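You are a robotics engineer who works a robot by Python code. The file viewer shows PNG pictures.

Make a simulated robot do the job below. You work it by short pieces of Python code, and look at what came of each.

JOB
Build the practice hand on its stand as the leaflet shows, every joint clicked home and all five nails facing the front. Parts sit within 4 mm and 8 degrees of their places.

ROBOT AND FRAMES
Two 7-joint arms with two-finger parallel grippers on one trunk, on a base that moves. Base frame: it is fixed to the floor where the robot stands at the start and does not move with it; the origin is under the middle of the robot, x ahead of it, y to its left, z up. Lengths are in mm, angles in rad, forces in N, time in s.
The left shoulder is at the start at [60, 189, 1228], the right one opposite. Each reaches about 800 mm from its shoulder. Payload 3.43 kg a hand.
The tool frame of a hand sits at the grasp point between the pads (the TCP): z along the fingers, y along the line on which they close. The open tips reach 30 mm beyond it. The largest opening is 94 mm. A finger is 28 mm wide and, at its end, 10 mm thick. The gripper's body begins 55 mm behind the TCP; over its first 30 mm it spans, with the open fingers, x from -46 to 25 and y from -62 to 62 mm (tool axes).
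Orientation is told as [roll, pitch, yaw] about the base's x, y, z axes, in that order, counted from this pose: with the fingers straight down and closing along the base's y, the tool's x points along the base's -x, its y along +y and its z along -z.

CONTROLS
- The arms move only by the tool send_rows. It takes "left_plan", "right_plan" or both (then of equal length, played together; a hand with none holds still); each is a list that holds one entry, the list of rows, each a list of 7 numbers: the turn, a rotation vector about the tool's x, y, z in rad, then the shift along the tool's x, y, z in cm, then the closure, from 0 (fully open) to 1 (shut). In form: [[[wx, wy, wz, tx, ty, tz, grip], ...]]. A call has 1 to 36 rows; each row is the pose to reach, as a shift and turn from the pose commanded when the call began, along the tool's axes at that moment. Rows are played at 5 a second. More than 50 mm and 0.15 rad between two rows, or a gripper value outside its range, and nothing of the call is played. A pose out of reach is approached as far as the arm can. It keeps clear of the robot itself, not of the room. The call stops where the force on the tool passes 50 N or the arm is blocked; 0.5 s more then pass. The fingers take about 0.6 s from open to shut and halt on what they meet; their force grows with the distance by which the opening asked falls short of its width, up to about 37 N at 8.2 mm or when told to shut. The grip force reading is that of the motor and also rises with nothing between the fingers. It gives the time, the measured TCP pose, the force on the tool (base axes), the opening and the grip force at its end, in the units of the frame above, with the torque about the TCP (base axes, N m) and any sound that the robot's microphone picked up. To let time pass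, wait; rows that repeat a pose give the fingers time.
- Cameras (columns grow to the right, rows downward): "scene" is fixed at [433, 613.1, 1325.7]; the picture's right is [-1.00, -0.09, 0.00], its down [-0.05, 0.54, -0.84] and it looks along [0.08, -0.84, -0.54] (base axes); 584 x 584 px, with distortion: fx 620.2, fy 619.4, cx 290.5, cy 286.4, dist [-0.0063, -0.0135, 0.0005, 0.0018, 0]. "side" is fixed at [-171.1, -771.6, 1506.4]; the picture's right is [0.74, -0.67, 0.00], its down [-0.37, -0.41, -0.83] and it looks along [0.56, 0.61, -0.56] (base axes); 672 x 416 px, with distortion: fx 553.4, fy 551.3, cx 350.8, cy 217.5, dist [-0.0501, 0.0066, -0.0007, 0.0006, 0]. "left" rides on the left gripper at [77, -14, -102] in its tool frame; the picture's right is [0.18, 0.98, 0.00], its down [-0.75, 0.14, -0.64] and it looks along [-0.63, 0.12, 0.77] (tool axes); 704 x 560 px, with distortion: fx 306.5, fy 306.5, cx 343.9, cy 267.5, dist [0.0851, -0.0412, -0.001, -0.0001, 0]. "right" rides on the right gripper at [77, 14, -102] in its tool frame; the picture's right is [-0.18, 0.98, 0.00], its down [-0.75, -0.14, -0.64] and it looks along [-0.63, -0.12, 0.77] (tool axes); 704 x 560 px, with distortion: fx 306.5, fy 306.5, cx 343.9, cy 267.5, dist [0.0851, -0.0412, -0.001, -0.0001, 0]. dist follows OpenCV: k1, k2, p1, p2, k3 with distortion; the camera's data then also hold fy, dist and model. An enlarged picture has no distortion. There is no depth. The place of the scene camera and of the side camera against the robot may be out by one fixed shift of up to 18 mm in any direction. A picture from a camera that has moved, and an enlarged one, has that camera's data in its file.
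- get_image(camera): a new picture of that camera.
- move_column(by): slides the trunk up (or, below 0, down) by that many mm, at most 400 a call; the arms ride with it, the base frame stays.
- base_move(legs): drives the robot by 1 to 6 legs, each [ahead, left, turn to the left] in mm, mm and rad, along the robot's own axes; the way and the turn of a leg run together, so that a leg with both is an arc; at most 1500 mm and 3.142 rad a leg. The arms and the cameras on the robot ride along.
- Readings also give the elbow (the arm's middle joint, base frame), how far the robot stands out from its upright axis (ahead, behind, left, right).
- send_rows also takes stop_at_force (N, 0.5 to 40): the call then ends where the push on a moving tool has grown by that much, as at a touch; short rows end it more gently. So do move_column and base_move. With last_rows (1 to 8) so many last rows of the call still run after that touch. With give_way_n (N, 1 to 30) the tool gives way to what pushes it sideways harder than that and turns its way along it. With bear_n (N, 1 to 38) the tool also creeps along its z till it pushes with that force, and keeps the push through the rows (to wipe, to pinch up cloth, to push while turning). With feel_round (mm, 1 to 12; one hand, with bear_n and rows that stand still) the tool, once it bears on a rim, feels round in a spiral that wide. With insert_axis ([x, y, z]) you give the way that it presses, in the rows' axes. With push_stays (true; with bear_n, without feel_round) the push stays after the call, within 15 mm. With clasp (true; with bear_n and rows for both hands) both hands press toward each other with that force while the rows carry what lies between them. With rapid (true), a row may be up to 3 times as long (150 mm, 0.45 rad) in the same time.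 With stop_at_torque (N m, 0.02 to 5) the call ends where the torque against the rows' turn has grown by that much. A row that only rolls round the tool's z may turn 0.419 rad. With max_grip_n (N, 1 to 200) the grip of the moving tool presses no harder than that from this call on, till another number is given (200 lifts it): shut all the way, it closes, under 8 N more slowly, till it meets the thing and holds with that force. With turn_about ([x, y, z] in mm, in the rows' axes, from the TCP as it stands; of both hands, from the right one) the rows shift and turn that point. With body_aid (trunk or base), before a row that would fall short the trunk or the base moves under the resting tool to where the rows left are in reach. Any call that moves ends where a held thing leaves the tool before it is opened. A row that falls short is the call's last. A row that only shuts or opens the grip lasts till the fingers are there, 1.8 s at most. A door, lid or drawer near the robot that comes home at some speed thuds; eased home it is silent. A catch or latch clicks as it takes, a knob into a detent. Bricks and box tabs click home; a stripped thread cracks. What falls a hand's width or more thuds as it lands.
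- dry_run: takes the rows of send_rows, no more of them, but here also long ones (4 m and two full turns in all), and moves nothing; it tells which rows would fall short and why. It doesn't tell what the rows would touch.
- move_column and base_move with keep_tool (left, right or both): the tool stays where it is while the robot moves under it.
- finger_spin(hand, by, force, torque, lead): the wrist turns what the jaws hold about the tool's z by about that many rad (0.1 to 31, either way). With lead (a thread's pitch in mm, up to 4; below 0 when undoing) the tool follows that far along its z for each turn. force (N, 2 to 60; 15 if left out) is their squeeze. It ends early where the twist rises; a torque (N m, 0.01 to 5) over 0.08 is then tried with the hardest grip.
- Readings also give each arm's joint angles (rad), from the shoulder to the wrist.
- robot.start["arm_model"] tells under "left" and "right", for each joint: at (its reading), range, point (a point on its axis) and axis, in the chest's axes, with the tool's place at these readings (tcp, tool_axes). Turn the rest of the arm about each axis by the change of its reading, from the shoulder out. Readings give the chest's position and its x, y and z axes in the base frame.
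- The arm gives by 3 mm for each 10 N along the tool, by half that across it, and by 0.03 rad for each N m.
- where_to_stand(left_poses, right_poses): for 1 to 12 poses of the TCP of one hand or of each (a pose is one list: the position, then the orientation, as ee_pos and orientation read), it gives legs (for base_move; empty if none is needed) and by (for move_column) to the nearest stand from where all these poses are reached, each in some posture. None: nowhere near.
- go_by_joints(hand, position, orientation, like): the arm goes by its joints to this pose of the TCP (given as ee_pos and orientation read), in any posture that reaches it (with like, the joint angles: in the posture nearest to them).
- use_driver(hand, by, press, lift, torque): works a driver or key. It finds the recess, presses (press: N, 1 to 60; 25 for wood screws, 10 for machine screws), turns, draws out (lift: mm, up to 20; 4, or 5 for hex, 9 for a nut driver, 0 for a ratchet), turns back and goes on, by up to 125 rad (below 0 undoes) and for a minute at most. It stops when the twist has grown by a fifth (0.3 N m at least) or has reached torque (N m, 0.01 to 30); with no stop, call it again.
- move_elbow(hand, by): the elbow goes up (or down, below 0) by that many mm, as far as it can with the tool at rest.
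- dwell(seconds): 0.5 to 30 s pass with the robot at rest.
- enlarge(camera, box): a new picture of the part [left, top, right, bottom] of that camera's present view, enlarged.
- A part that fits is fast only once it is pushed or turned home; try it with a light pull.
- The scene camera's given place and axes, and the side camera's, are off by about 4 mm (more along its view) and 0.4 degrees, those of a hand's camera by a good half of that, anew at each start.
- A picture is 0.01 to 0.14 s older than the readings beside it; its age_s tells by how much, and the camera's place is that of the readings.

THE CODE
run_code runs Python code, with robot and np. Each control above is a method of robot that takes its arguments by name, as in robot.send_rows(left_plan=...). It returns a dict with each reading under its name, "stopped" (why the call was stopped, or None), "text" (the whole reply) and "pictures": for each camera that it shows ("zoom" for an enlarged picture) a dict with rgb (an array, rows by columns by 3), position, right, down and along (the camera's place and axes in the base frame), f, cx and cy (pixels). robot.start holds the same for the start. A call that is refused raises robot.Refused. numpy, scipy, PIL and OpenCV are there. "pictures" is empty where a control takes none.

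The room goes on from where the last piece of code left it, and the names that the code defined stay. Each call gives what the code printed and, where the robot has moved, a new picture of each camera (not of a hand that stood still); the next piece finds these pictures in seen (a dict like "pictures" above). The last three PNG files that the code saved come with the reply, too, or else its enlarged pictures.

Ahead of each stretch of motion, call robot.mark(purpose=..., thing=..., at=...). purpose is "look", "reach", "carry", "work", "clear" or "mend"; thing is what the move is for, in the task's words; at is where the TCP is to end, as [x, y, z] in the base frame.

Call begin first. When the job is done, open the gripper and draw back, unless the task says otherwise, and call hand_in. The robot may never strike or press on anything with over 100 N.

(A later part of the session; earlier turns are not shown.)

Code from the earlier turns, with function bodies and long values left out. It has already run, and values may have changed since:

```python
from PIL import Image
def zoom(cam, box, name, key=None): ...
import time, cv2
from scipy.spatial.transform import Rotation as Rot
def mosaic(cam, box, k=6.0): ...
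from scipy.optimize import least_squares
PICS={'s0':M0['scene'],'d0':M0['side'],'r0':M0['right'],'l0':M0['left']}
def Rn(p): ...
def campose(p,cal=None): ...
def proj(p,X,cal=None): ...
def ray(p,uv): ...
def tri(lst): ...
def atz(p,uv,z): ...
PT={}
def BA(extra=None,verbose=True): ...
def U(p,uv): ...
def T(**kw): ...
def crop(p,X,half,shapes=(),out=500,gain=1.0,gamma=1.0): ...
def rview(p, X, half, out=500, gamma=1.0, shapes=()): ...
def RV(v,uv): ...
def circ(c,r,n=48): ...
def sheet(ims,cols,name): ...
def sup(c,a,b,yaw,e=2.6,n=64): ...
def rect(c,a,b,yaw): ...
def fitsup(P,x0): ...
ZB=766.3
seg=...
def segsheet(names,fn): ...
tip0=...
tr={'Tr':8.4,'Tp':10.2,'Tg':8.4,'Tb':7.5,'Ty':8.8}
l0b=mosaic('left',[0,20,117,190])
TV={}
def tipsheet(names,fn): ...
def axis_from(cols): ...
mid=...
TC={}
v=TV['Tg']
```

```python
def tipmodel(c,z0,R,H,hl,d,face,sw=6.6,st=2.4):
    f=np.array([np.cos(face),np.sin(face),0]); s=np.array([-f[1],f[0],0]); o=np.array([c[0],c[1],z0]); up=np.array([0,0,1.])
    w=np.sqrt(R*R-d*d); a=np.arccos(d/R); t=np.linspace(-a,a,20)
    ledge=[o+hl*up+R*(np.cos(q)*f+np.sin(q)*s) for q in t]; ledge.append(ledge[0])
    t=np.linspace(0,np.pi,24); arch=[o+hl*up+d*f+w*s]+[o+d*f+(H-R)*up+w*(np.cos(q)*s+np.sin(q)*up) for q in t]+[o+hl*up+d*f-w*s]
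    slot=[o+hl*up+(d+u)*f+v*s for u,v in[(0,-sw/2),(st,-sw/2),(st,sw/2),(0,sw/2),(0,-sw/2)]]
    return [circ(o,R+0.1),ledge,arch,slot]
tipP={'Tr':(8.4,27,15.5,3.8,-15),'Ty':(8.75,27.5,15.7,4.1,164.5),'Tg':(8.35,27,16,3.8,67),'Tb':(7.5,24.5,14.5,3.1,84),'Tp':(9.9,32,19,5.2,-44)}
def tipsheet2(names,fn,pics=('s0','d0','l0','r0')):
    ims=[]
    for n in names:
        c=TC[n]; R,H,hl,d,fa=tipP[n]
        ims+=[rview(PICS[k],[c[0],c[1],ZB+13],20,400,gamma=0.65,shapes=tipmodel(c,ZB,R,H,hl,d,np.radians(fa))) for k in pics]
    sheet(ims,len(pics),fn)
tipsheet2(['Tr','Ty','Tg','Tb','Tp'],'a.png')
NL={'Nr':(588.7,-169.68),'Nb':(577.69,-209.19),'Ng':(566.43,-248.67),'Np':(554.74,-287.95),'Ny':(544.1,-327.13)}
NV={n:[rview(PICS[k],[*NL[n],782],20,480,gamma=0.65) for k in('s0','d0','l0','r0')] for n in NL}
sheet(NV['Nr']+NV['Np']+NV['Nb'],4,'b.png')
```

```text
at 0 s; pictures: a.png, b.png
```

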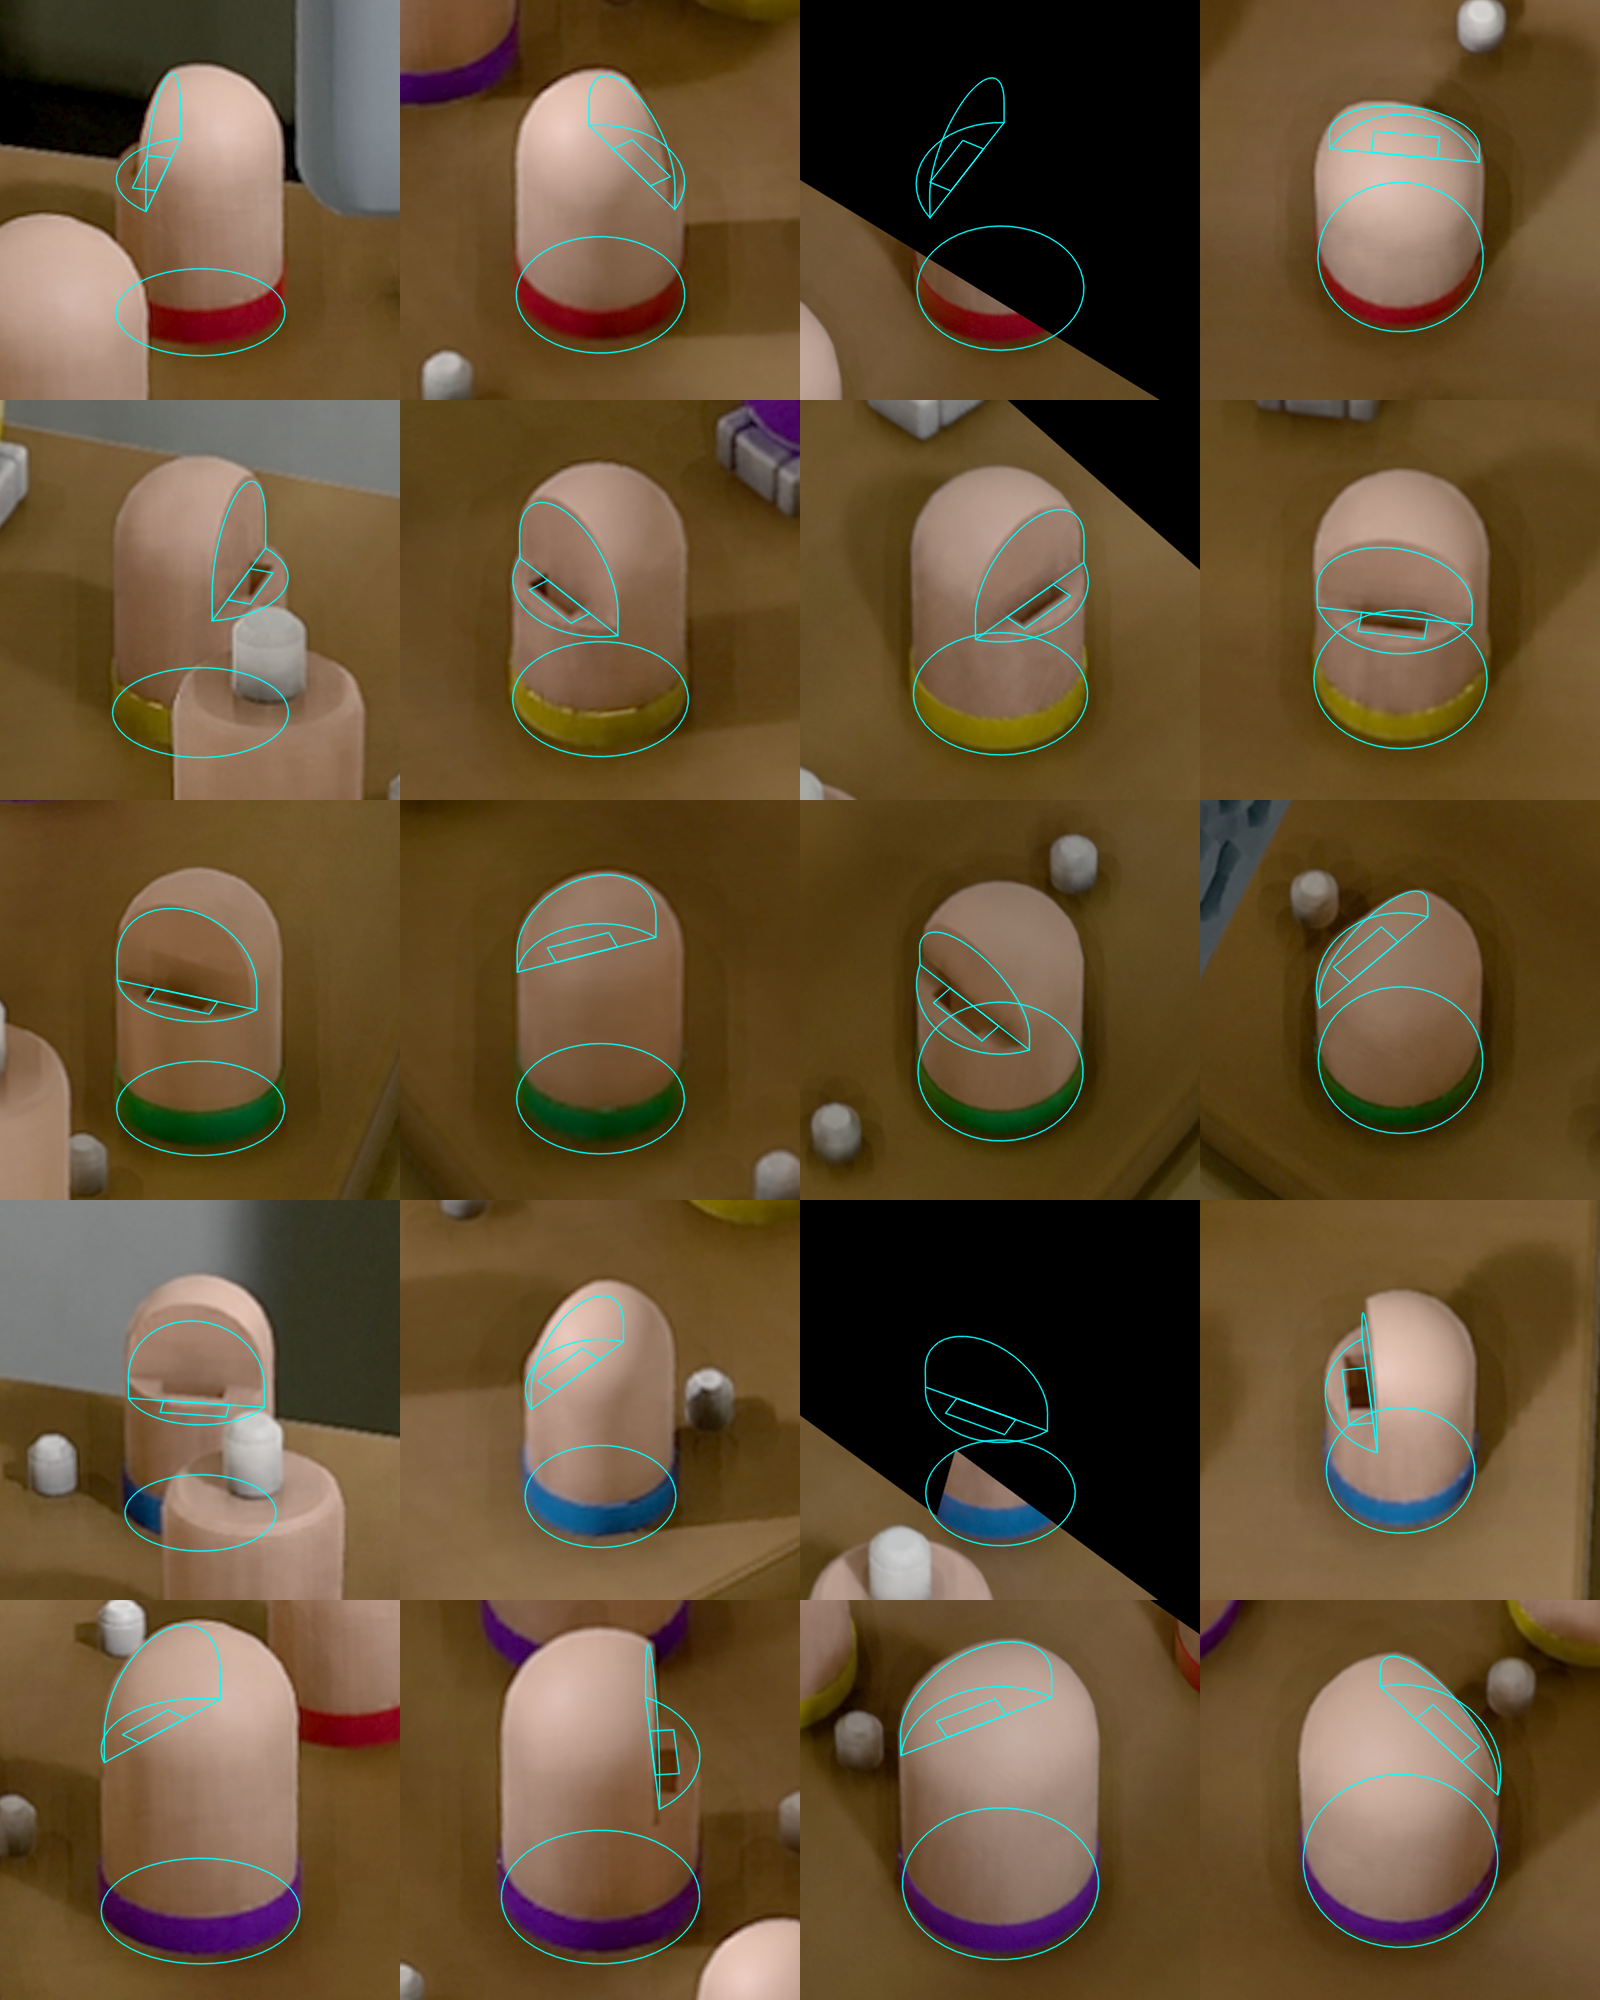

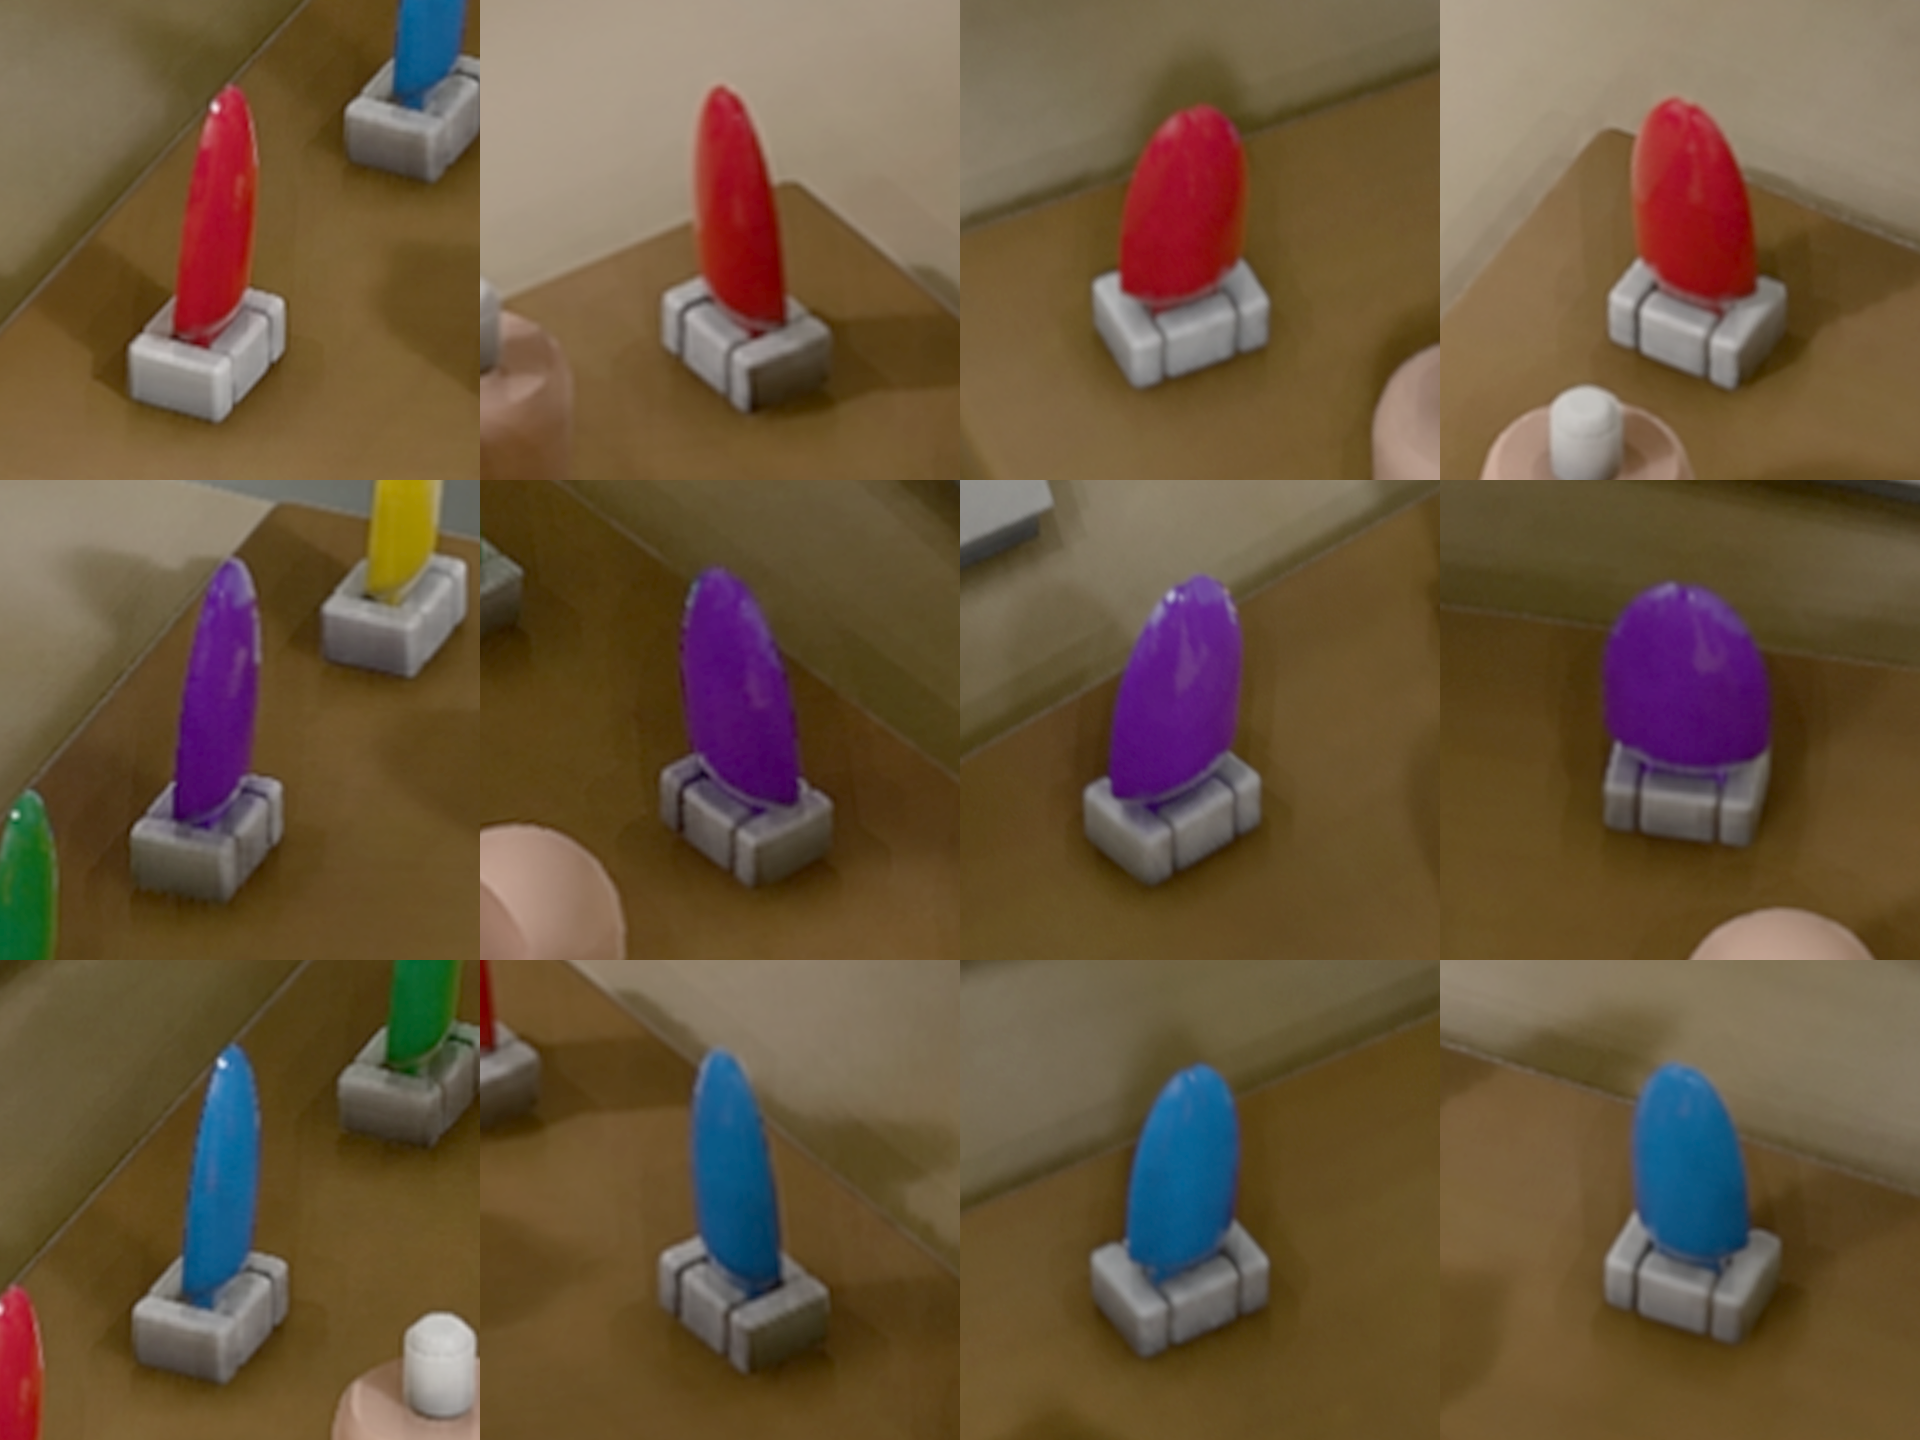

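```python
r=np.radians
L=[[561,157,847,0,0,r(-4.5)],[561,157,900,0,0,r(-4.5)],[514,-10.5,860,0,0,r(-14.5)],[514,-10.5,910,0,0,r(-14.5)],[658,92,835,0,0,r(27)],[658,92,940,0,0,r(27)],[514,-10.5,905,0,0,r(75.5)],[514,-10.5,950,0,0,r(75.5)]]
Rr=[[589,-170,818,0,0,r(74)],[544,-327,818,0,0,r(74)],[415,-285,800,0,0,r(-105)],[438,-127,810,0,0,r(75)],[531,56,950,0,0,r(75.5)],[517,0,1075,0,0,r(75.5)],[414,-181,800,0,0,r(-23)],[555,-170,800,0,0,r(75)]]
print(robot.where_to_stand(left_poses=L)['text'])
print(robot.where_to_stand(right_poses=Rr)['text'])
print(robot.where_to_stand(left_poses=L,right_poses=Rr)['text'])
S=robot.start['pictures']
for k in S: S[k]['cam']=k
for uv in [(438,288),(238,583)]: print('table edge',atz(S['scene'],uv,757.5))
for uv in [(338,349),(595,276),(197,66)]: print('table edge side',atz(S['side'],uv,757.5))
for uv in [(442,556),(470,533),(584,537)]: print('chassis',[atz(S['scene'],uv,z) for z in (200,300)])
print('leaflet top', tri([(S['scene'],(172,98)),(S['side'],(570,157))]))
print('thumb peg guess', [atz(*U('s0',(214,1121)),z) for z in (800,805,810)])
```

```text
legs: [[150.0, 0.0, 0.0]]
by: -100.0
legs: [[75.0, 75.0, 0.0]]
by: -100.0
legs: [[225.0, 75.0, 0.0]]
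by: 0.0
table edge [ 279.27 -257.55  757.5 ]
table edge [521.9  278.24 757.5 ]
table edge side [ 276.22 -261.86  757.5 ]
table edge side [ 796.11 -466.34  757.5 ]
table edge side [ 840.58 1229.29  757.5 ]
chassis [array([ 211.66, -154.04,  200.  ]), array([232.53, -84.72, 300.  ])]
chassis [array([ 148.83, -211.84,  200.  ]), array([ 175.39, -137.29,  300.  ])]
chassis [array([ -80.04, -223.47,  200.  ]), array([ -32.78, -147.87,  300.  ])]
leaflet top [ 727.78 -383.36 1020.64]
thumb peg guess [array([708.61, 120.88, 800.  ]), array([705.98, 125.74, 805.  ]), array([703.35, 130.6 , 810.  ])]
at 0 s; pictures: scene, side
```

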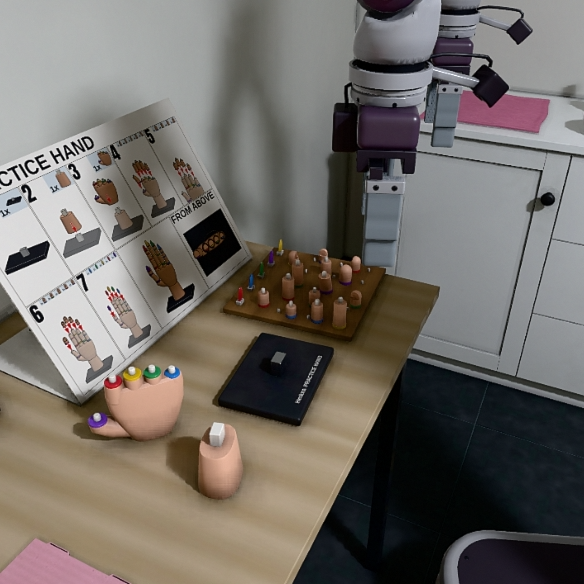

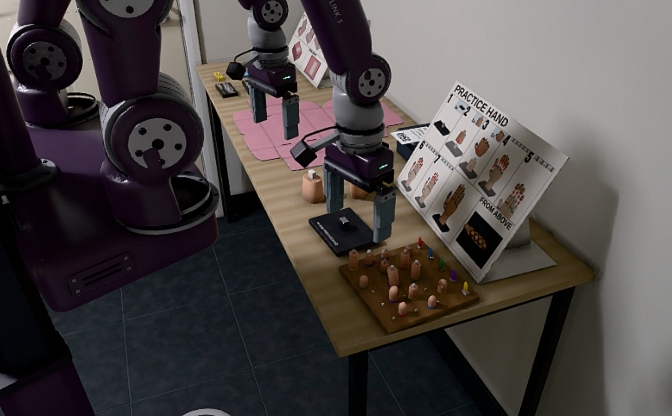

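```python
pa=zoom('scene',[330,330,584,584],'z1.png'); pa['cam']='scene'
pb=zoom('side',[0,150,430,416],'z2.png'); pb['cam']='side'
AM=robot.start['arm_model']
def fk(hand,q):
    m=AM[hand]; R=np.eye(3); t=np.zeros(3); pts=[]
    for i in range(7):
        p=np.array(m['point'][i]); a=np.array(m['axis'][i]); a=a/np.linalg.norm(a); pts.append(R@p+t)
        Ri=Rot.from_rotvec(a*(q[i]-m['at'][i])).as_matrix(); t=t+R@(p-Ri@p); R=R@Ri
    return R@np.array(m['tcp'])+t, R@np.array(m['tool_axes']).T, np.array(pts)
R0=np.diag([-1.,1,-1])
def Rtool(o): return Rot.from_euler('xyz',o).as_matrix()@R0
def ik(hand,pos,yaw,base=(0,0,0),dz=0):
    m=AM[hand]; Rb=Rot.from_euler('z',base[2]).as_matrix(); p=Rb.T@(np.array(pos,float)-[base[0],base[1],0])-[2.4,0,1228.9+dz]; Rt=Rtool([0,0,yaw-base[2]])
    lo,hi=np.array(m['range']).T; q0=np.array(m['at'])
    def f(q):
        x,R,_=fk(hand,q); return np.r_[x-p,200*Rot.from_matrix(R@Rt.T).as_rotvec(),0.3*(q-q0)[[2,4]]]
    qs=q0.copy(); qs[6]=np.clip(q0[6]-(yaw-base[2]),-2.9,2.9)
    best=None
    for s7 in (1,-1):
        qs[6]=np.clip(q0[6]+s7*(yaw-base[2]),-2.9,2.9)
        s=least_squares(f,qs,bounds=(lo,hi))
        if best is None or s.cost<best.cost: best=s
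    return best.x,np.linalg.norm(best.fun[:6]),np.linalg.norm(fk(hand,best.x)[2][5]-fk(hand,best.x)[2][1])
for base,dz in [((120,0,0),-80),((110,20,-0.2),-80)]:
    print(base,dz)
    for h,l in(('left',L),('right',Rr)):
        for p in l:
            q,e,d=ik(h,p[:3],p[5],base,dz); print(h,p[:3],q,round(e,1),round(d))
```

```text
(120, 0, 0) -80
left [561, 157, 847] [-0.09  0.76  0.37  1.71 -0.    0.3   0.01] 0.0 394
left [561, 157, 900] [-0.09  0.61  0.37  1.75 -0.    0.41  0.01] 0.0 384
left [514, -10.5, 860] [-0.54  0.73  0.37  1.69  0.    0.35  0.29] 0.0 398
left [514, -10.5, 910] [-0.54  0.59  0.37  1.72  0.    0.45  0.29] 0.0 390
left [658, 92, 835] [-0.2   0.99  0.37  1.13 -0.    0.65  0.67] 0.0 499
left [658, 92, 940] [-0.2   0.75  0.37  1.2  -0.    0.82  0.67] 0.0 487
left [514, -10.5, 905] [-0.54  0.61  0.37  1.72  0.    0.44  1.86] 0.0 391
left [514, -10.5, 950] [-0.54  0.49  0.37  1.73  0.    0.55  1.86] 0.0 389
right [589, -170, 818] [-0.04  0.73  0.7   1.3   0.    0.41 -1.25] 0.0 428
right [544, -327, 818] [ 0.37  0.7   0.7   1.4   0.    0.35 -1.66] 0.0 409
right [415, -285, 800] [ 0.39  0.65  0.7   1.94 -0.   -0.15  1.44] 0.0 292
right [438, -127, 810] [-0.23  0.61  0.7   1.92 -0.01 -0.09 -1.07] 0.0 297
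right [531, 56, 950] [-0.61  0.41  0.7   1.31  0.    0.73 -0.71] 0.0 427
right [517, 0, 1075] [-0.51  0.1   0.6   1.48  0.    0.96 -0.81] 0.0 407
right [414, -181, 800] [-0.03  0.65  0.7   2.01 -0.   -0.22  0.43] 0.0 274
right [555, -170, 800] [-0.05  0.73  0.7   1.44  0.    0.27 -1.26] 0.0 401
(110, 20, -0.2) -80
left [561, 157, 847] [ 0.1   0.73  0.37  1.82 -0.    0.22  0.03] 0.0 369
left [561, 157, 900] [ 0.1   0.57  0.37  1.87 -0.    0.34  0.03] 0.0 358
left [514, -10.5, 860] [-0.39  0.71  0.37  1.78 -0.    0.28  0.33] 0.0 378
left [514, -10.5, 910] [-0.39  0.56  0.37  1.82 -0.    0.4   0.33] 0.0 370
left [658, 92, 835] [-0.02  0.94  0.37  1.28 -0.    0.56  0.69] 0.0 475
left [658, 92, 940] [-0.02  0.68  0.37  1.35 -0.    0.74  0.69] 0.0 462
left [514, -10.5, 905] [-0.39  0.57  0.37  1.81 -0.    0.38  1.91] 0.0 370
left [514, -10.5, 950] [-0.39  0.45  0.37  1.82 -0.    0.5   1.91] 0.0 368
right [589, -170, 818] [-0.21  0.83  0.7   1.02  0.    0.59 -1.28] 0.0 474
right [544, -327, 818] [ 0.15  0.79  0.7   1.14  0.    0.52 -1.64] 0.0 456
right [415, -285, 800] [0.17 0.66 0.7  1.75 0.01 0.03 1.45] 0.0 336
right [438, -127, 810] [-0.36  0.63  0.7   1.74  0.01  0.07 -1.16] 0.0 338
right [531, 56, 950] [-0.73  0.51  0.7   1.1   0.    0.83 -0.79] 0.0 462
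right [517, 0, 1075] [-0.63  0.42  0.18  1.59  0.    0.96 -0.89] 0.0 443
right [414, -181, 800] [-0.18  0.65  0.69  1.84 -0.02 -0.04  0.4 ] 0.0 317
right [555, -170, 800] [-0.22  0.81  0.7   1.19  0.    0.44 -1.3 ] 0.0 447
at 0 s; pictures: z1.png, z2.png
```

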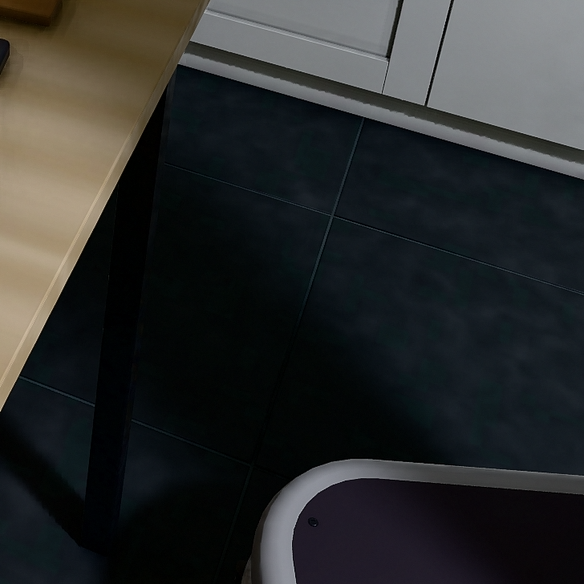

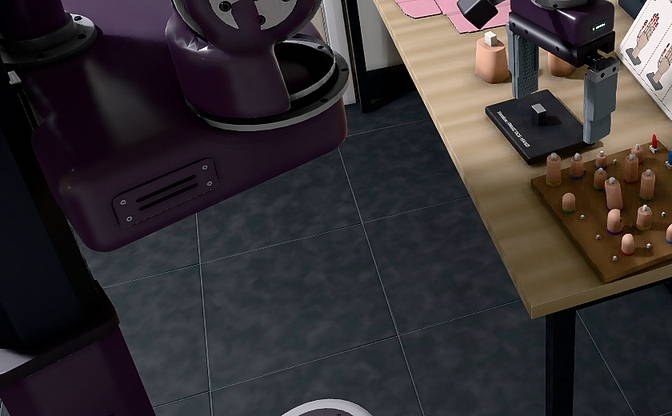

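```python
print('leg foot',[atz(pa,uv,0) for uv in [(80,540),(100,551),(116,538)]])
print('leg top',atz(pa,(168,90),715),atz(pb,(547,318),720),atz(pb,(575,310),720))
X=tri([(pa,(313,523)),(pb,(389,412))]); print('screw',X,proj(pa,X),proj(pb,X))
for uv in [(250,570),(262,520),(290,482),(340,461),(450,465),(580,478)]: print(atz(pa,uv,X[2]-10))
for base,dz in [((70,40,0),-60),((80,60,0),-60),((60,0,0),-100),((90,70,-0.1),-60)]:
    print(base,dz)
    for h,l in(('left',[L[0],L[4],L[5]]),('right',Rr)):
        for p in l:
            q,e,d=ik(h,p[:3],p[5],base,dz); print(' ',h,p[:3],q,round(e,1),round(d))
```

```text
leg foot [array([ 349.56, -250.47,    0.  ]), array([ 329.86, -240.32,    0.  ]), array([ 313.58, -255.95,    0.  ])]
leg top [341.46 -97.43 715.  ] [ 299.62 -265.67  720.  ] [ 332.92 -279.01  720.  ]
screw [204.63 -22.47 383.86] [322.41 527.28] [393.41 410.63]
[257.66   8.74 373.86]
[244.75 -31.25 373.86]
[220.39 -64.72 373.86]
[180.48 -86.33 373.86]
[ 98.72 -90.35 373.86]
[  4.8  -87.83 373.86]
(70, 40, 0) -60
  left [561, 157, 847] [-0.17  0.91  0.37  1.41 -0.    0.45  0.09] 0.0 452
  left [658, 92, 835] [-0.26  1.26  0.37  0.59 -0.    0.93  0.73] 0.0 560
  left [658, 92, 940] [-0.26  1.16 -0.05  1.07 -0.    0.96  0.73] 0.0 545
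  right [589, -170, 818] [ 0.05  0.9   0.7   0.97  0.    0.58 -1.34] 0.0 481
  right [544, -327, 818] [ 0.41  0.88  0.7   1.03  0.    0.54 -1.7 ] 0.0 473
  right [415, -285, 800] [ 0.45  0.74  0.7   1.66 -0.    0.04  1.38] 0.0 356
  right [438, -127, 810] [-0.07  0.7   0.7   1.71  0.02  0.03 -1.26] 0.0 344
  right [531, 56, 950] [-0.47  0.52  0.7   1.18  0.    0.75 -0.85] 0.0 449
  right [517, 0, 1075] [-0.37  0.2   0.63  1.35  0.    0.96 -0.95] 0.0 428
  right [414, -181, 800] [ 0.12  0.73  0.7   1.78 -0.01 -0.06  0.29] 0.0 329
  right [555, -170, 800] [ 0.05  0.88  0.7   1.14  0.    0.43 -1.36] 0.0 455
(80, 60, 0) -60
  left [561, 157, 847] [-0.22  0.9   0.37  1.44 -0.    0.43  0.14] 0.0 446
  left [658, 92, 835] [-0.3   1.24  0.37  0.64 -0.    0.9   0.77] 0.0 556
  left [658, 92, 940] [-0.3   1.06  0.14  0.98 -0.    0.96  0.77] 0.0 541
  right [589, -170, 818] [ 0.09  0.88  0.7   1.03  0.    0.54 -1.39] 0.0 473
  right [544, -327, 818] [ 0.46  0.87  0.7   1.03 -0.    0.54 -1.75] 0.0 473
  right [415, -285, 800] [ 0.52  0.74  0.7   1.66 -0.    0.05  1.32] 0.0 356
  right [438, -127, 810] [-0.    0.71  0.67  1.78 -0.04 -0.01 -1.27] 0.0 335
  right [531, 56, 950] [-0.44  0.47  0.7   1.28  0.    0.69 -0.88] 0.0 432
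  right [517, 0, 1075] [-0.33  0.12  0.7   1.38  0.    0.94 -0.99] 0.0 412
  right [414, -181, 800] [ 0.19  0.73  0.7   1.81 -0.   -0.09  0.21] 0.0 323
  right [555, -170, 800] [ 0.1   0.86  0.7   1.19  0.    0.4  -1.41] 0.0 448
(60, 0, 0) -100
  left [561, 157, 847] [-0.07  0.81  0.37  1.43 -0.    0.53 -0.  ] 0.0 448
  left [658, 92, 835] [-0.18  1.15  0.37  0.67 -0.    0.95  0.65] 0.0 553
  left [658, 92, 940] [-0.18  1.14 -0.21  1.23 -0.    0.96  0.65] 6.6 537
  right [589, -170, 818] [-0.04  0.81  0.7   0.98  0.    0.66 -1.25] 0.0 480
  right [544, -327, 818] [ 0.32  0.75  0.7   1.13  0.    0.57 -1.61] 0.0 458
  right [415, -285, 800] [0.32 0.6  0.7  1.76 0.   0.09 1.51] 0.0 334
  right [438, -127, 810] [-0.19  0.57  0.7   1.72  0.01  0.15 -1.12] 0.0 343
  right [531, 56, 950] [-0.54  0.52  0.7   1.    0.    0.93 -0.78] 0.0 478
  right [517, 0, 1075] [-0.44  0.6  -0.21  1.75  0.    0.96 -0.88] 8.6 453
  right [414, -181, 800] [-0.02  0.58  0.7   1.83  0.02  0.03  0.41] 0.0 319
  right [555, -170, 800] [-0.04  0.78  0.7   1.16  0.    0.51 -1.27] 0.0 452
(90, 70, -0.1) -60
  left [561, 157, 847] [-0.14  0.85  0.37  1.58 -0.    0.34  0.16] 0.0 420
  left [658, 92, 835] [-0.22  1.13  0.37  0.89 -0.    0.75  0.79] 0.0 530
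  left [658, 92, 940] [-0.22  0.87  0.37  1.01 -0.    0.88  0.79] 0.0 515
  right [589, -170, 818] [ 0.    0.9   0.7   0.97  0.    0.58 -1.39] 0.0 482
  right [544, -327, 818] [ 0.36  0.9   0.7   0.96  0.    0.58 -1.75] 0.0 483
  right [415, -285, 800] [0.42 0.75 0.7  1.62 0.   0.08 1.31] 0.0 365
  right [438, -127, 810] [-0.09  0.7   0.7   1.72  0.02  0.03 -1.34] 0.0 343
  right [531, 56, 950] [-0.52  0.49  0.7   1.24  0.    0.71 -0.9 ] 0.0 438
  right [517, 0, 1075] [-0.41  0.14  0.7   1.35  0.    0.96 -1.01] 0.0 419
  right [414, -181, 800] [ 0.1   0.73  0.7   1.77 -0.01 -0.05  0.21] 0.0 332
  right [555, -170, 800] [ 0.01  0.88  0.7   1.13  0.    0.43 -1.42] 0.0 456
at 0 s; pictures: none, as the robot has not moved
```

```python
ST={'r':robot.start}; CMD={}; GR={'left':0.0,'right':0.0}; LOG=[]
def meas(h):
    r=ST['r']; return np.array(r[h+'_ee_pos'],float),Rtool(r[h+'_orientation'])
def yawof(h): return np.degrees(ST['r'][h+'_orientation'][2])
def brief(r,hs=('left','right')):
    print('t',r['time'],'stopped:',r['stopped'])
    for h in hs: print(' ',h,np.array(r[h+'_ee_pos']),np.degrees(r[h+'_orientation']),'F',np.array(r[h+'_wrist_force']),'T',np.array(r[h+'_torque']),'w',r[h+'_gripper_width'],'gf',r[h+'_finger_force'])
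    skip=('time','left_','right_','trunk travel','robot x','stands out','chest')
    ex=[l for l in r['text'].split('\n') if l.strip() and not l.startswith(skip)]
    if ex: print('  |',' | '.join(ex))
def took(r):
    ST['r']=r; LOG.append({k:v for k,v in r.items() if k!='pictures'}); return r
def G(w): return float(np.clip(1-w/94.,0,1))
def plan(p0,yaw0,g0,wps,v=180.,w=70.,acc=450.,blend=25.,rp0=(0,0),rp1=(0,0)):
    # wps: (pos, yaw deg or None, closure or None[, speed]); returns list of (pos, [r,p,y] deg, g) at 5 Hz
    P=[np.r_[p0,yaw0,g0]]; VS=[]
    for wp in wps:
        P.append(np.r_[wp[0],P[-1][3] if wp[1] is None else wp[1],P[-1][4] if wp[2] is None else wp[2]]); VS.append(wp[3] if len(wp)>3 else v)
    P=np.array(P,float); wt=np.array([1,1,1,v/w,0]); Ls=np.linalg.norm(np.diff(P,axis=0)*wt,axis=1); Lp=np.linalg.norm(np.diff(P[:,:3],axis=0),axis=1)
    D=[P[0]]; DV=[VS[0]]
    def line(a,b,vv):
        n=max(2,int(np.linalg.norm((b-a)*wt)/0.5))
        for t in np.linspace(0,1,n+1)[1:]: D.append(a+(b-a)*t); DV.append(vv)
    bl=blend if hasattr(blend,'__len__') else [blend]*len(P)
    for i in range(1,len(P)):
        if i<len(P)-1:
            fa=min(0.5,bl[i-1]/max(Lp[i-1],1e-6)); fb=min(0.5,bl[i-1]/max(Lp[i],1e-6))
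            a=P[i]+(P[i-1]-P[i])*fa; b=P[i]+(P[i+1]-P[i])*fb; line(D[-1],a,VS[i-1])
            vc=np.sqrt(acc*max(bl[i-1],3)*1.2)
            for t in np.linspace(0,1,60)[1:]: D.append((1-t)**2*a+2*t*(1-t)*P[i]+t*t*b); DV.append(min(vc,VS[i-1]*(1-t)+VS[i]*t))
        else: line(D[-1],P[i],VS[i-1])
    D=np.array(D); ds=np.maximum(np.linalg.norm(np.diff(D,axis=0)*wt,axis=1),1e-6); V=np.array(DV,float); V[0]=V[-1]=8
    for i in range(1,len(V)): V[i]=min(V[i],np.sqrt(V[i-1]**2+2*acc*ds[i-1]))
    for i in range(len(V)-2,-1,-1): V[i]=min(V[i],np.sqrt(V[i+1]**2+2*acc*0.7*ds[i]))
    t=np.r_[0,np.cumsum(2*ds/(V[1:]+V[:-1]))]; n=max(1,int(np.ceil(t[-1]/0.2)))
    out=[]
    for k,tt in enumerate(np.linspace(0,t[-1],n+1)[1:]):
        x=np.array([np.interp(tt,t,D[:,j]) for j in range(5)]); f=(k+1)/n
        out.append((x[:3],[rp0[0]*(1-f)+rp1[0]*f,rp0[1]*(1-f)+rp1[1]*f,x[3]],float(np.clip(x[4],0,1))))
    return out
def torows(ref,path):
    p0,R=ref; rows=[]
    for p,o,g in path:
        Rt=Rtool(np.radians(o)); rows.append([*map(float,Rot.from_matrix(R.T@Rt).as_rotvec()),*map(float,R.T@(np.asarray(p)-p0)/10),float(g)])
    return rows
robot.mark(purpose='reach',thing='wrist',at=[528,116,1053])
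r=took(robot.base_move(legs=[[120,45,0]])); brief(r); print(r['text'])
```

```text
t 1.7 stopped: None
  left [ 532.7  117.5 1052.7] [0.06 0.17 0.17] F [ 0.6 -0.8 -0.5] T [-0.01 -0.02  0.  ] w 94.0 gf 0.0
  right [ 436.6 -225.6 1044.5] [0.   0.29 0.11] F [-0.4  0.3 -0.3] T [-0.01  0.   -0.02] w 94.0 gf 0.0
time: 1.7
left_ee_pos: [532.7, 117.5, 1052.7]
left_orientation: [0.001, 0.003, 0.003]
left_wrist_force: [0.6, -0.8, -0.5]
left_torque: [-0.01, -0.02, 0.0]
left_gripper_width: 94.0
left_finger_force: 0.0
left_joint angles: [-0.326, 0.375, 0.372, 1.826, 0.0, 0.572, 0.328]
left_elbow: [360.3, 171.1, 1469.8]
right_ee_pos: [436.6, -225.6, 1044.5]
right_orientation: [0.0, 0.005, 0.002]
right_wrist_force: [-0.4, 0.3, -0.3]
right_torque: [-0.01, 0.0, -0.02]
right_gripper_width: 94.0
right_finger_force: 0.0
right_joint angles: [0.314, 0.0, 0.696, 2.049, 0.0, 0.398, -0.314]
right_elbow: [305.5, -182.1, 1486.1]
trunk travel left (down, up): [-800.0, 190.0]
robot x, y, heading: [120.4, 44.7, 0.001]
stands out: [462.0, 259.0, 272.0, 333.0]
chest position: [126.0, 45.7, 1227.4]
chest axes: [[1.0, 0.0015, -0.0026], [-0.0015, 1.0, 0.0003], [0.0026, -0.0003, 1.0]]
at 2 s; pictures: scene, right, left, side
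```

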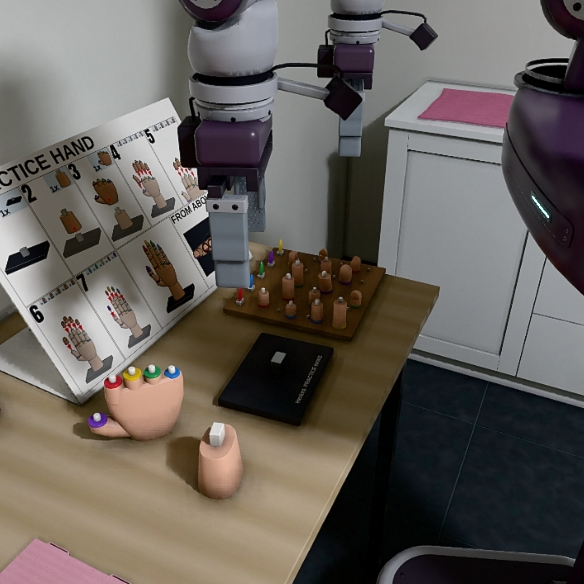

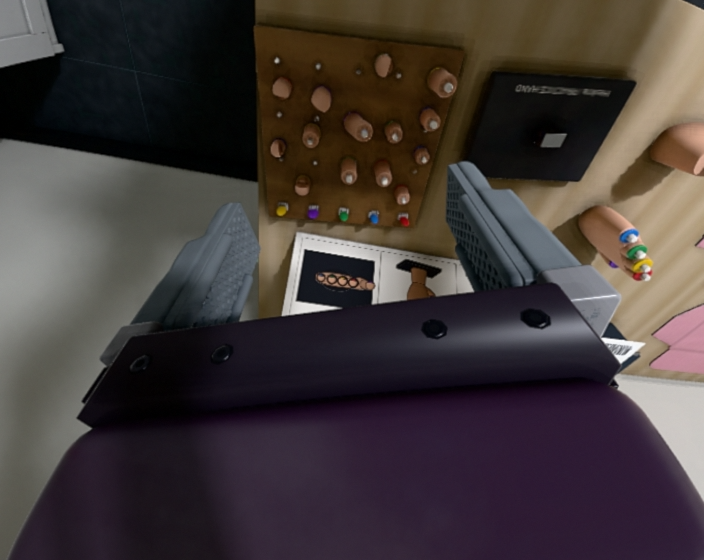

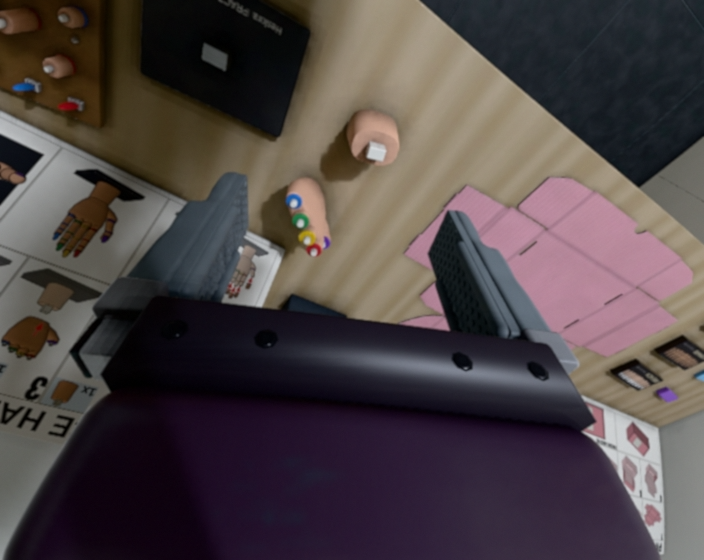

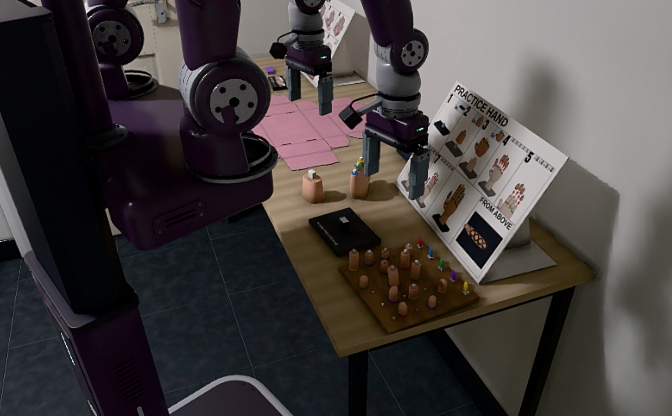

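```python
PICS['r1']=mosaic('right',[255,25,704,300])
PICS['l1']=mosaic('left',[0,0,420,270])
PICS['d1']=mosaic('side',[285,140,397,209])
for k in('r1','l1'): print(k,PICS[k]['position'],PICS[k]['rgb'].shape)
def ptsheet(k,names,fn,half=9,out=200,cols=8,gamma=0.7):
    ims=[];vs={}
    p=PICS[k]
    for n in names:
        uv=proj(p,PT[n])
        if not(0<uv[0]<p['rgb'].shape[1] and 0<uv[1]<p['rgb'].shape[0]): continue
        v=rview(p,PT[n],half,out,gamma=gamma,shapes=[[PT[n]]]); cv2.putText(v['im'],n,(3,14),0,0.5,(255,255,0),1); vs[n]=v; ims.append(v)
    sheet(ims,cols,fn); return vs
v_r1=ptsheet('r1',list(PT),'a.png'); v_l1=ptsheet('l1',list(PT),'b.png')
pz=mosaic('right',[290,230,470,323]); Image.fromarray(pz['rgb'][::-1,::-1]).save('c.png')
```

```text
r1 [ 360.8 -208.7 1145.4] (1674, 2725, 3)
l1 [ 454.5  103.2 1155.4] (1641, 2551, 3)
at 2 s; pictures: a.png, b.png, c.png
```

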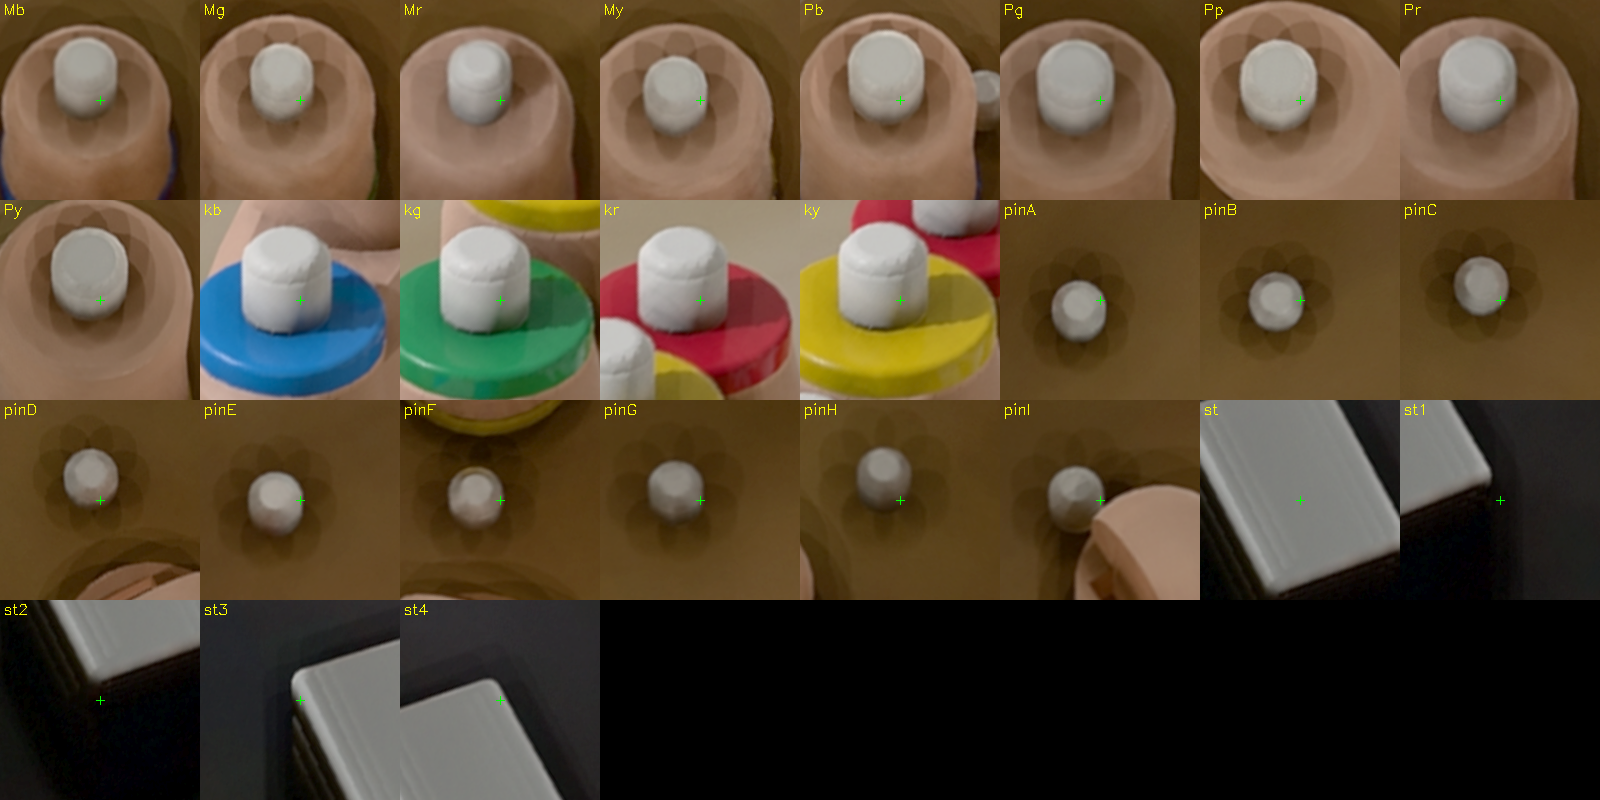

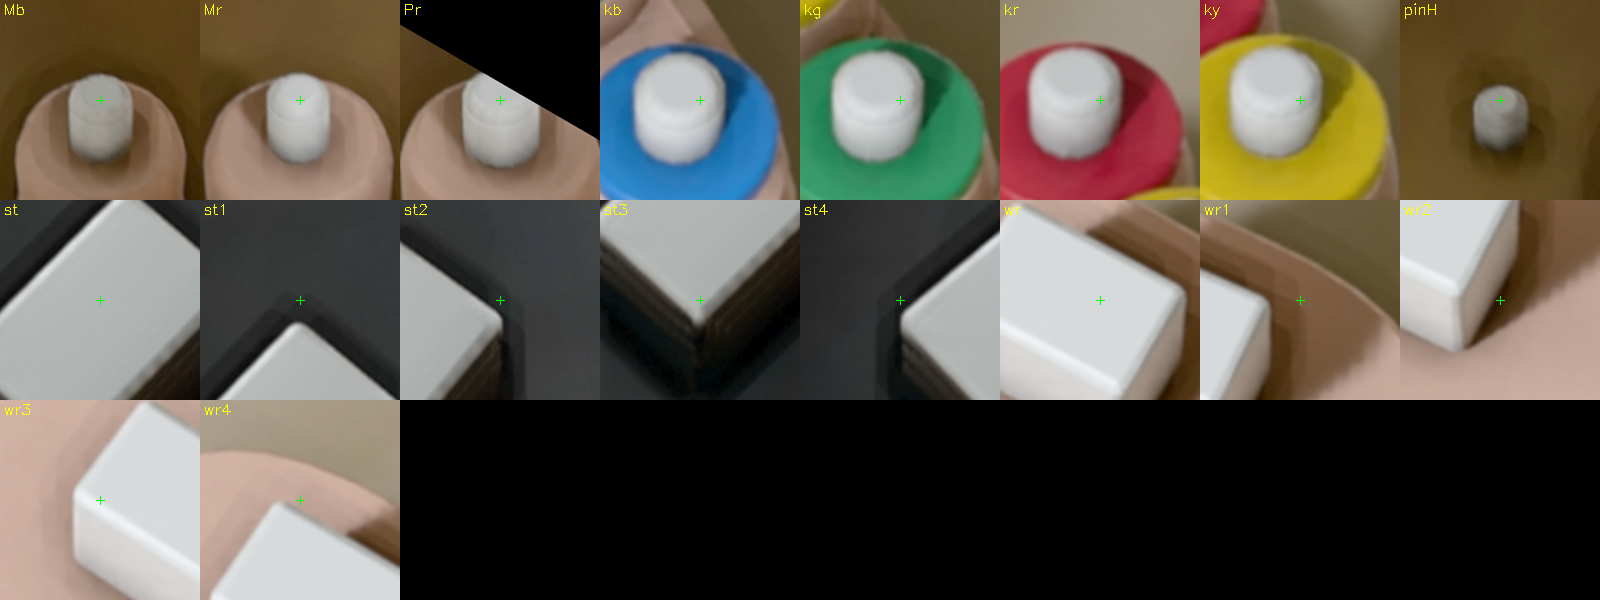

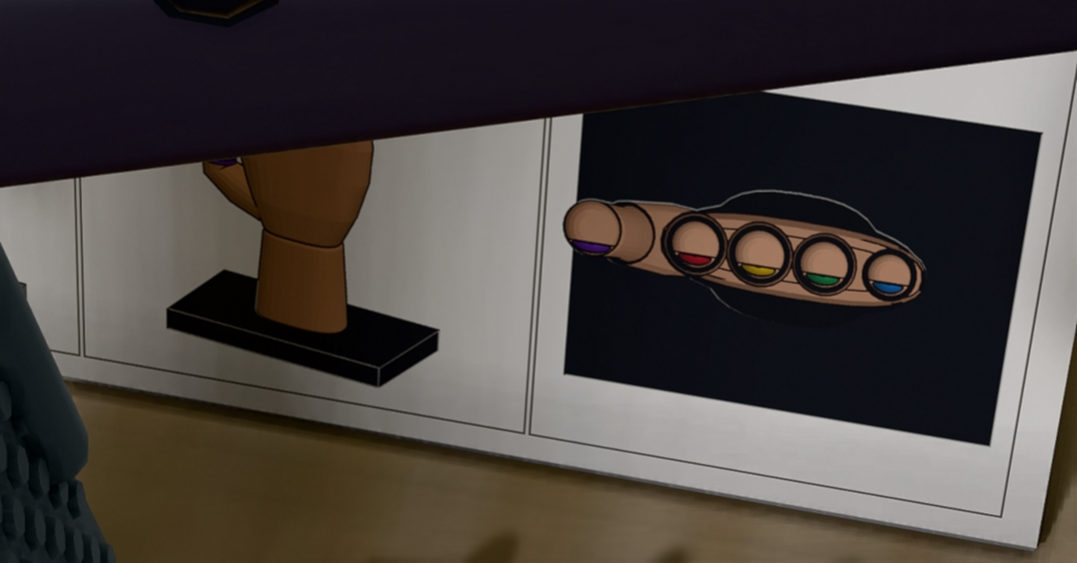

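```python
from scipy import ndimage as ndi
def findpeg(p,X,half=9,out=200,rad=3.4):
    v=rview(p,X,half,out); im=cv2.GaussianBlur(v['im'].astype(np.float32),(0,0),1.2)+4
    mx=im.max(2); s=(mx-im.min(2))/mx; k=out/2/half
    yy,xx=np.mgrid[:out,:out]; rr=np.hypot(xx-out/2,yy-out/2)
    near=(rr<(rad+1.5)*k)&(mx>30)
    if near.sum()<20: return None,v
    s0=np.percentile(s[near],15); bg=np.median(s[(rr>(rad+2.5)*k)&(rr<(rad+5)*k)])
    th=s0+min(0.5*(bg-s0),0.2)
    m=ndi.binary_opening((s<th)&(mx>25),iterations=3); lab,n=ndi.label(m)
    if n==0: return None,v
    sc=[((lab==i+1)&near).sum() for i in range(n)]; b=ndi.binary_fill_holes(lab==np.argmax(sc)+1)
    ys,xs=np.nonzero(b); c=np.array([xs.mean(),(ys.min()+ys.max())/2]); w=(xs.max()-xs.min()+1)/k; hh=(ys.max()-ys.min()+1)/k
    v['im']=((v['im']/255.)**0.7*255).astype(np.uint8)
    cs,_=cv2.findContours(b.astype(np.uint8),cv2.RETR_EXTERNAL,cv2.CHAIN_APPROX_NONE); cv2.drawContours(v['im'],cs,-1,(0,255,255),1)
    cv2.drawMarker(v['im'],(int(c[0]),int(c[1])),(255,0,0),cv2.MARKER_CROSS,9,1); cv2.drawMarker(v['im'],(out//2,out//2),(0,160,0),cv2.MARKER_TILTED_CROSS,7,1)
    v['w']=w; v['h']=hh; v['off']=(c-out/2)/k
    return RV(v,c)[1],v
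def prad(n): return 2.4 if n.startswith('pin') else 4.0 if n[0]=='k' else 3.4 if n[0]=='P' else 2.8
def autoobs(k,names,fn=None,cols=9,out=160):
    p=PICS[k]; res={}; ims=[]
    for n in names:
        uv=proj(p,PT[n])
        if not(15<uv[0]<p['rgb'].shape[1]-15 and 15<uv[1]<p['rgb'].shape[0]-15): continue
        q,v=findpeg(p,PT[n],out=out,rad=prad(n))
        ok=q is not None and abs(v['w']-2*prad(n))<0.9 and v['h']<2*prad(n)+4.2 and v['h']>2*prad(n)-0.5
        if ok: res[n]=q
        cv2.putText(v['im'],k+' '+n+('' if ok else ' X'),(3,14),0,0.45,(255,255,0) if ok else (255,0,0),1); ims.append(v)
    if fn: sheet(ims,cols,fn)
    return res,ims
PT['kp']=np.array([708.6,120.9,800.])
pegs=[n for n in PT if n[0] in 'PMk' or n.startswith('pin')]
AO={};allim=[]
for k in('r1','l1','d1'):
    AO[k],ims=autoobs(k,pegs); allim+=ims
sheet(allim,10,'a.png')
```

```text
at 2 s; pictures: a.png
```

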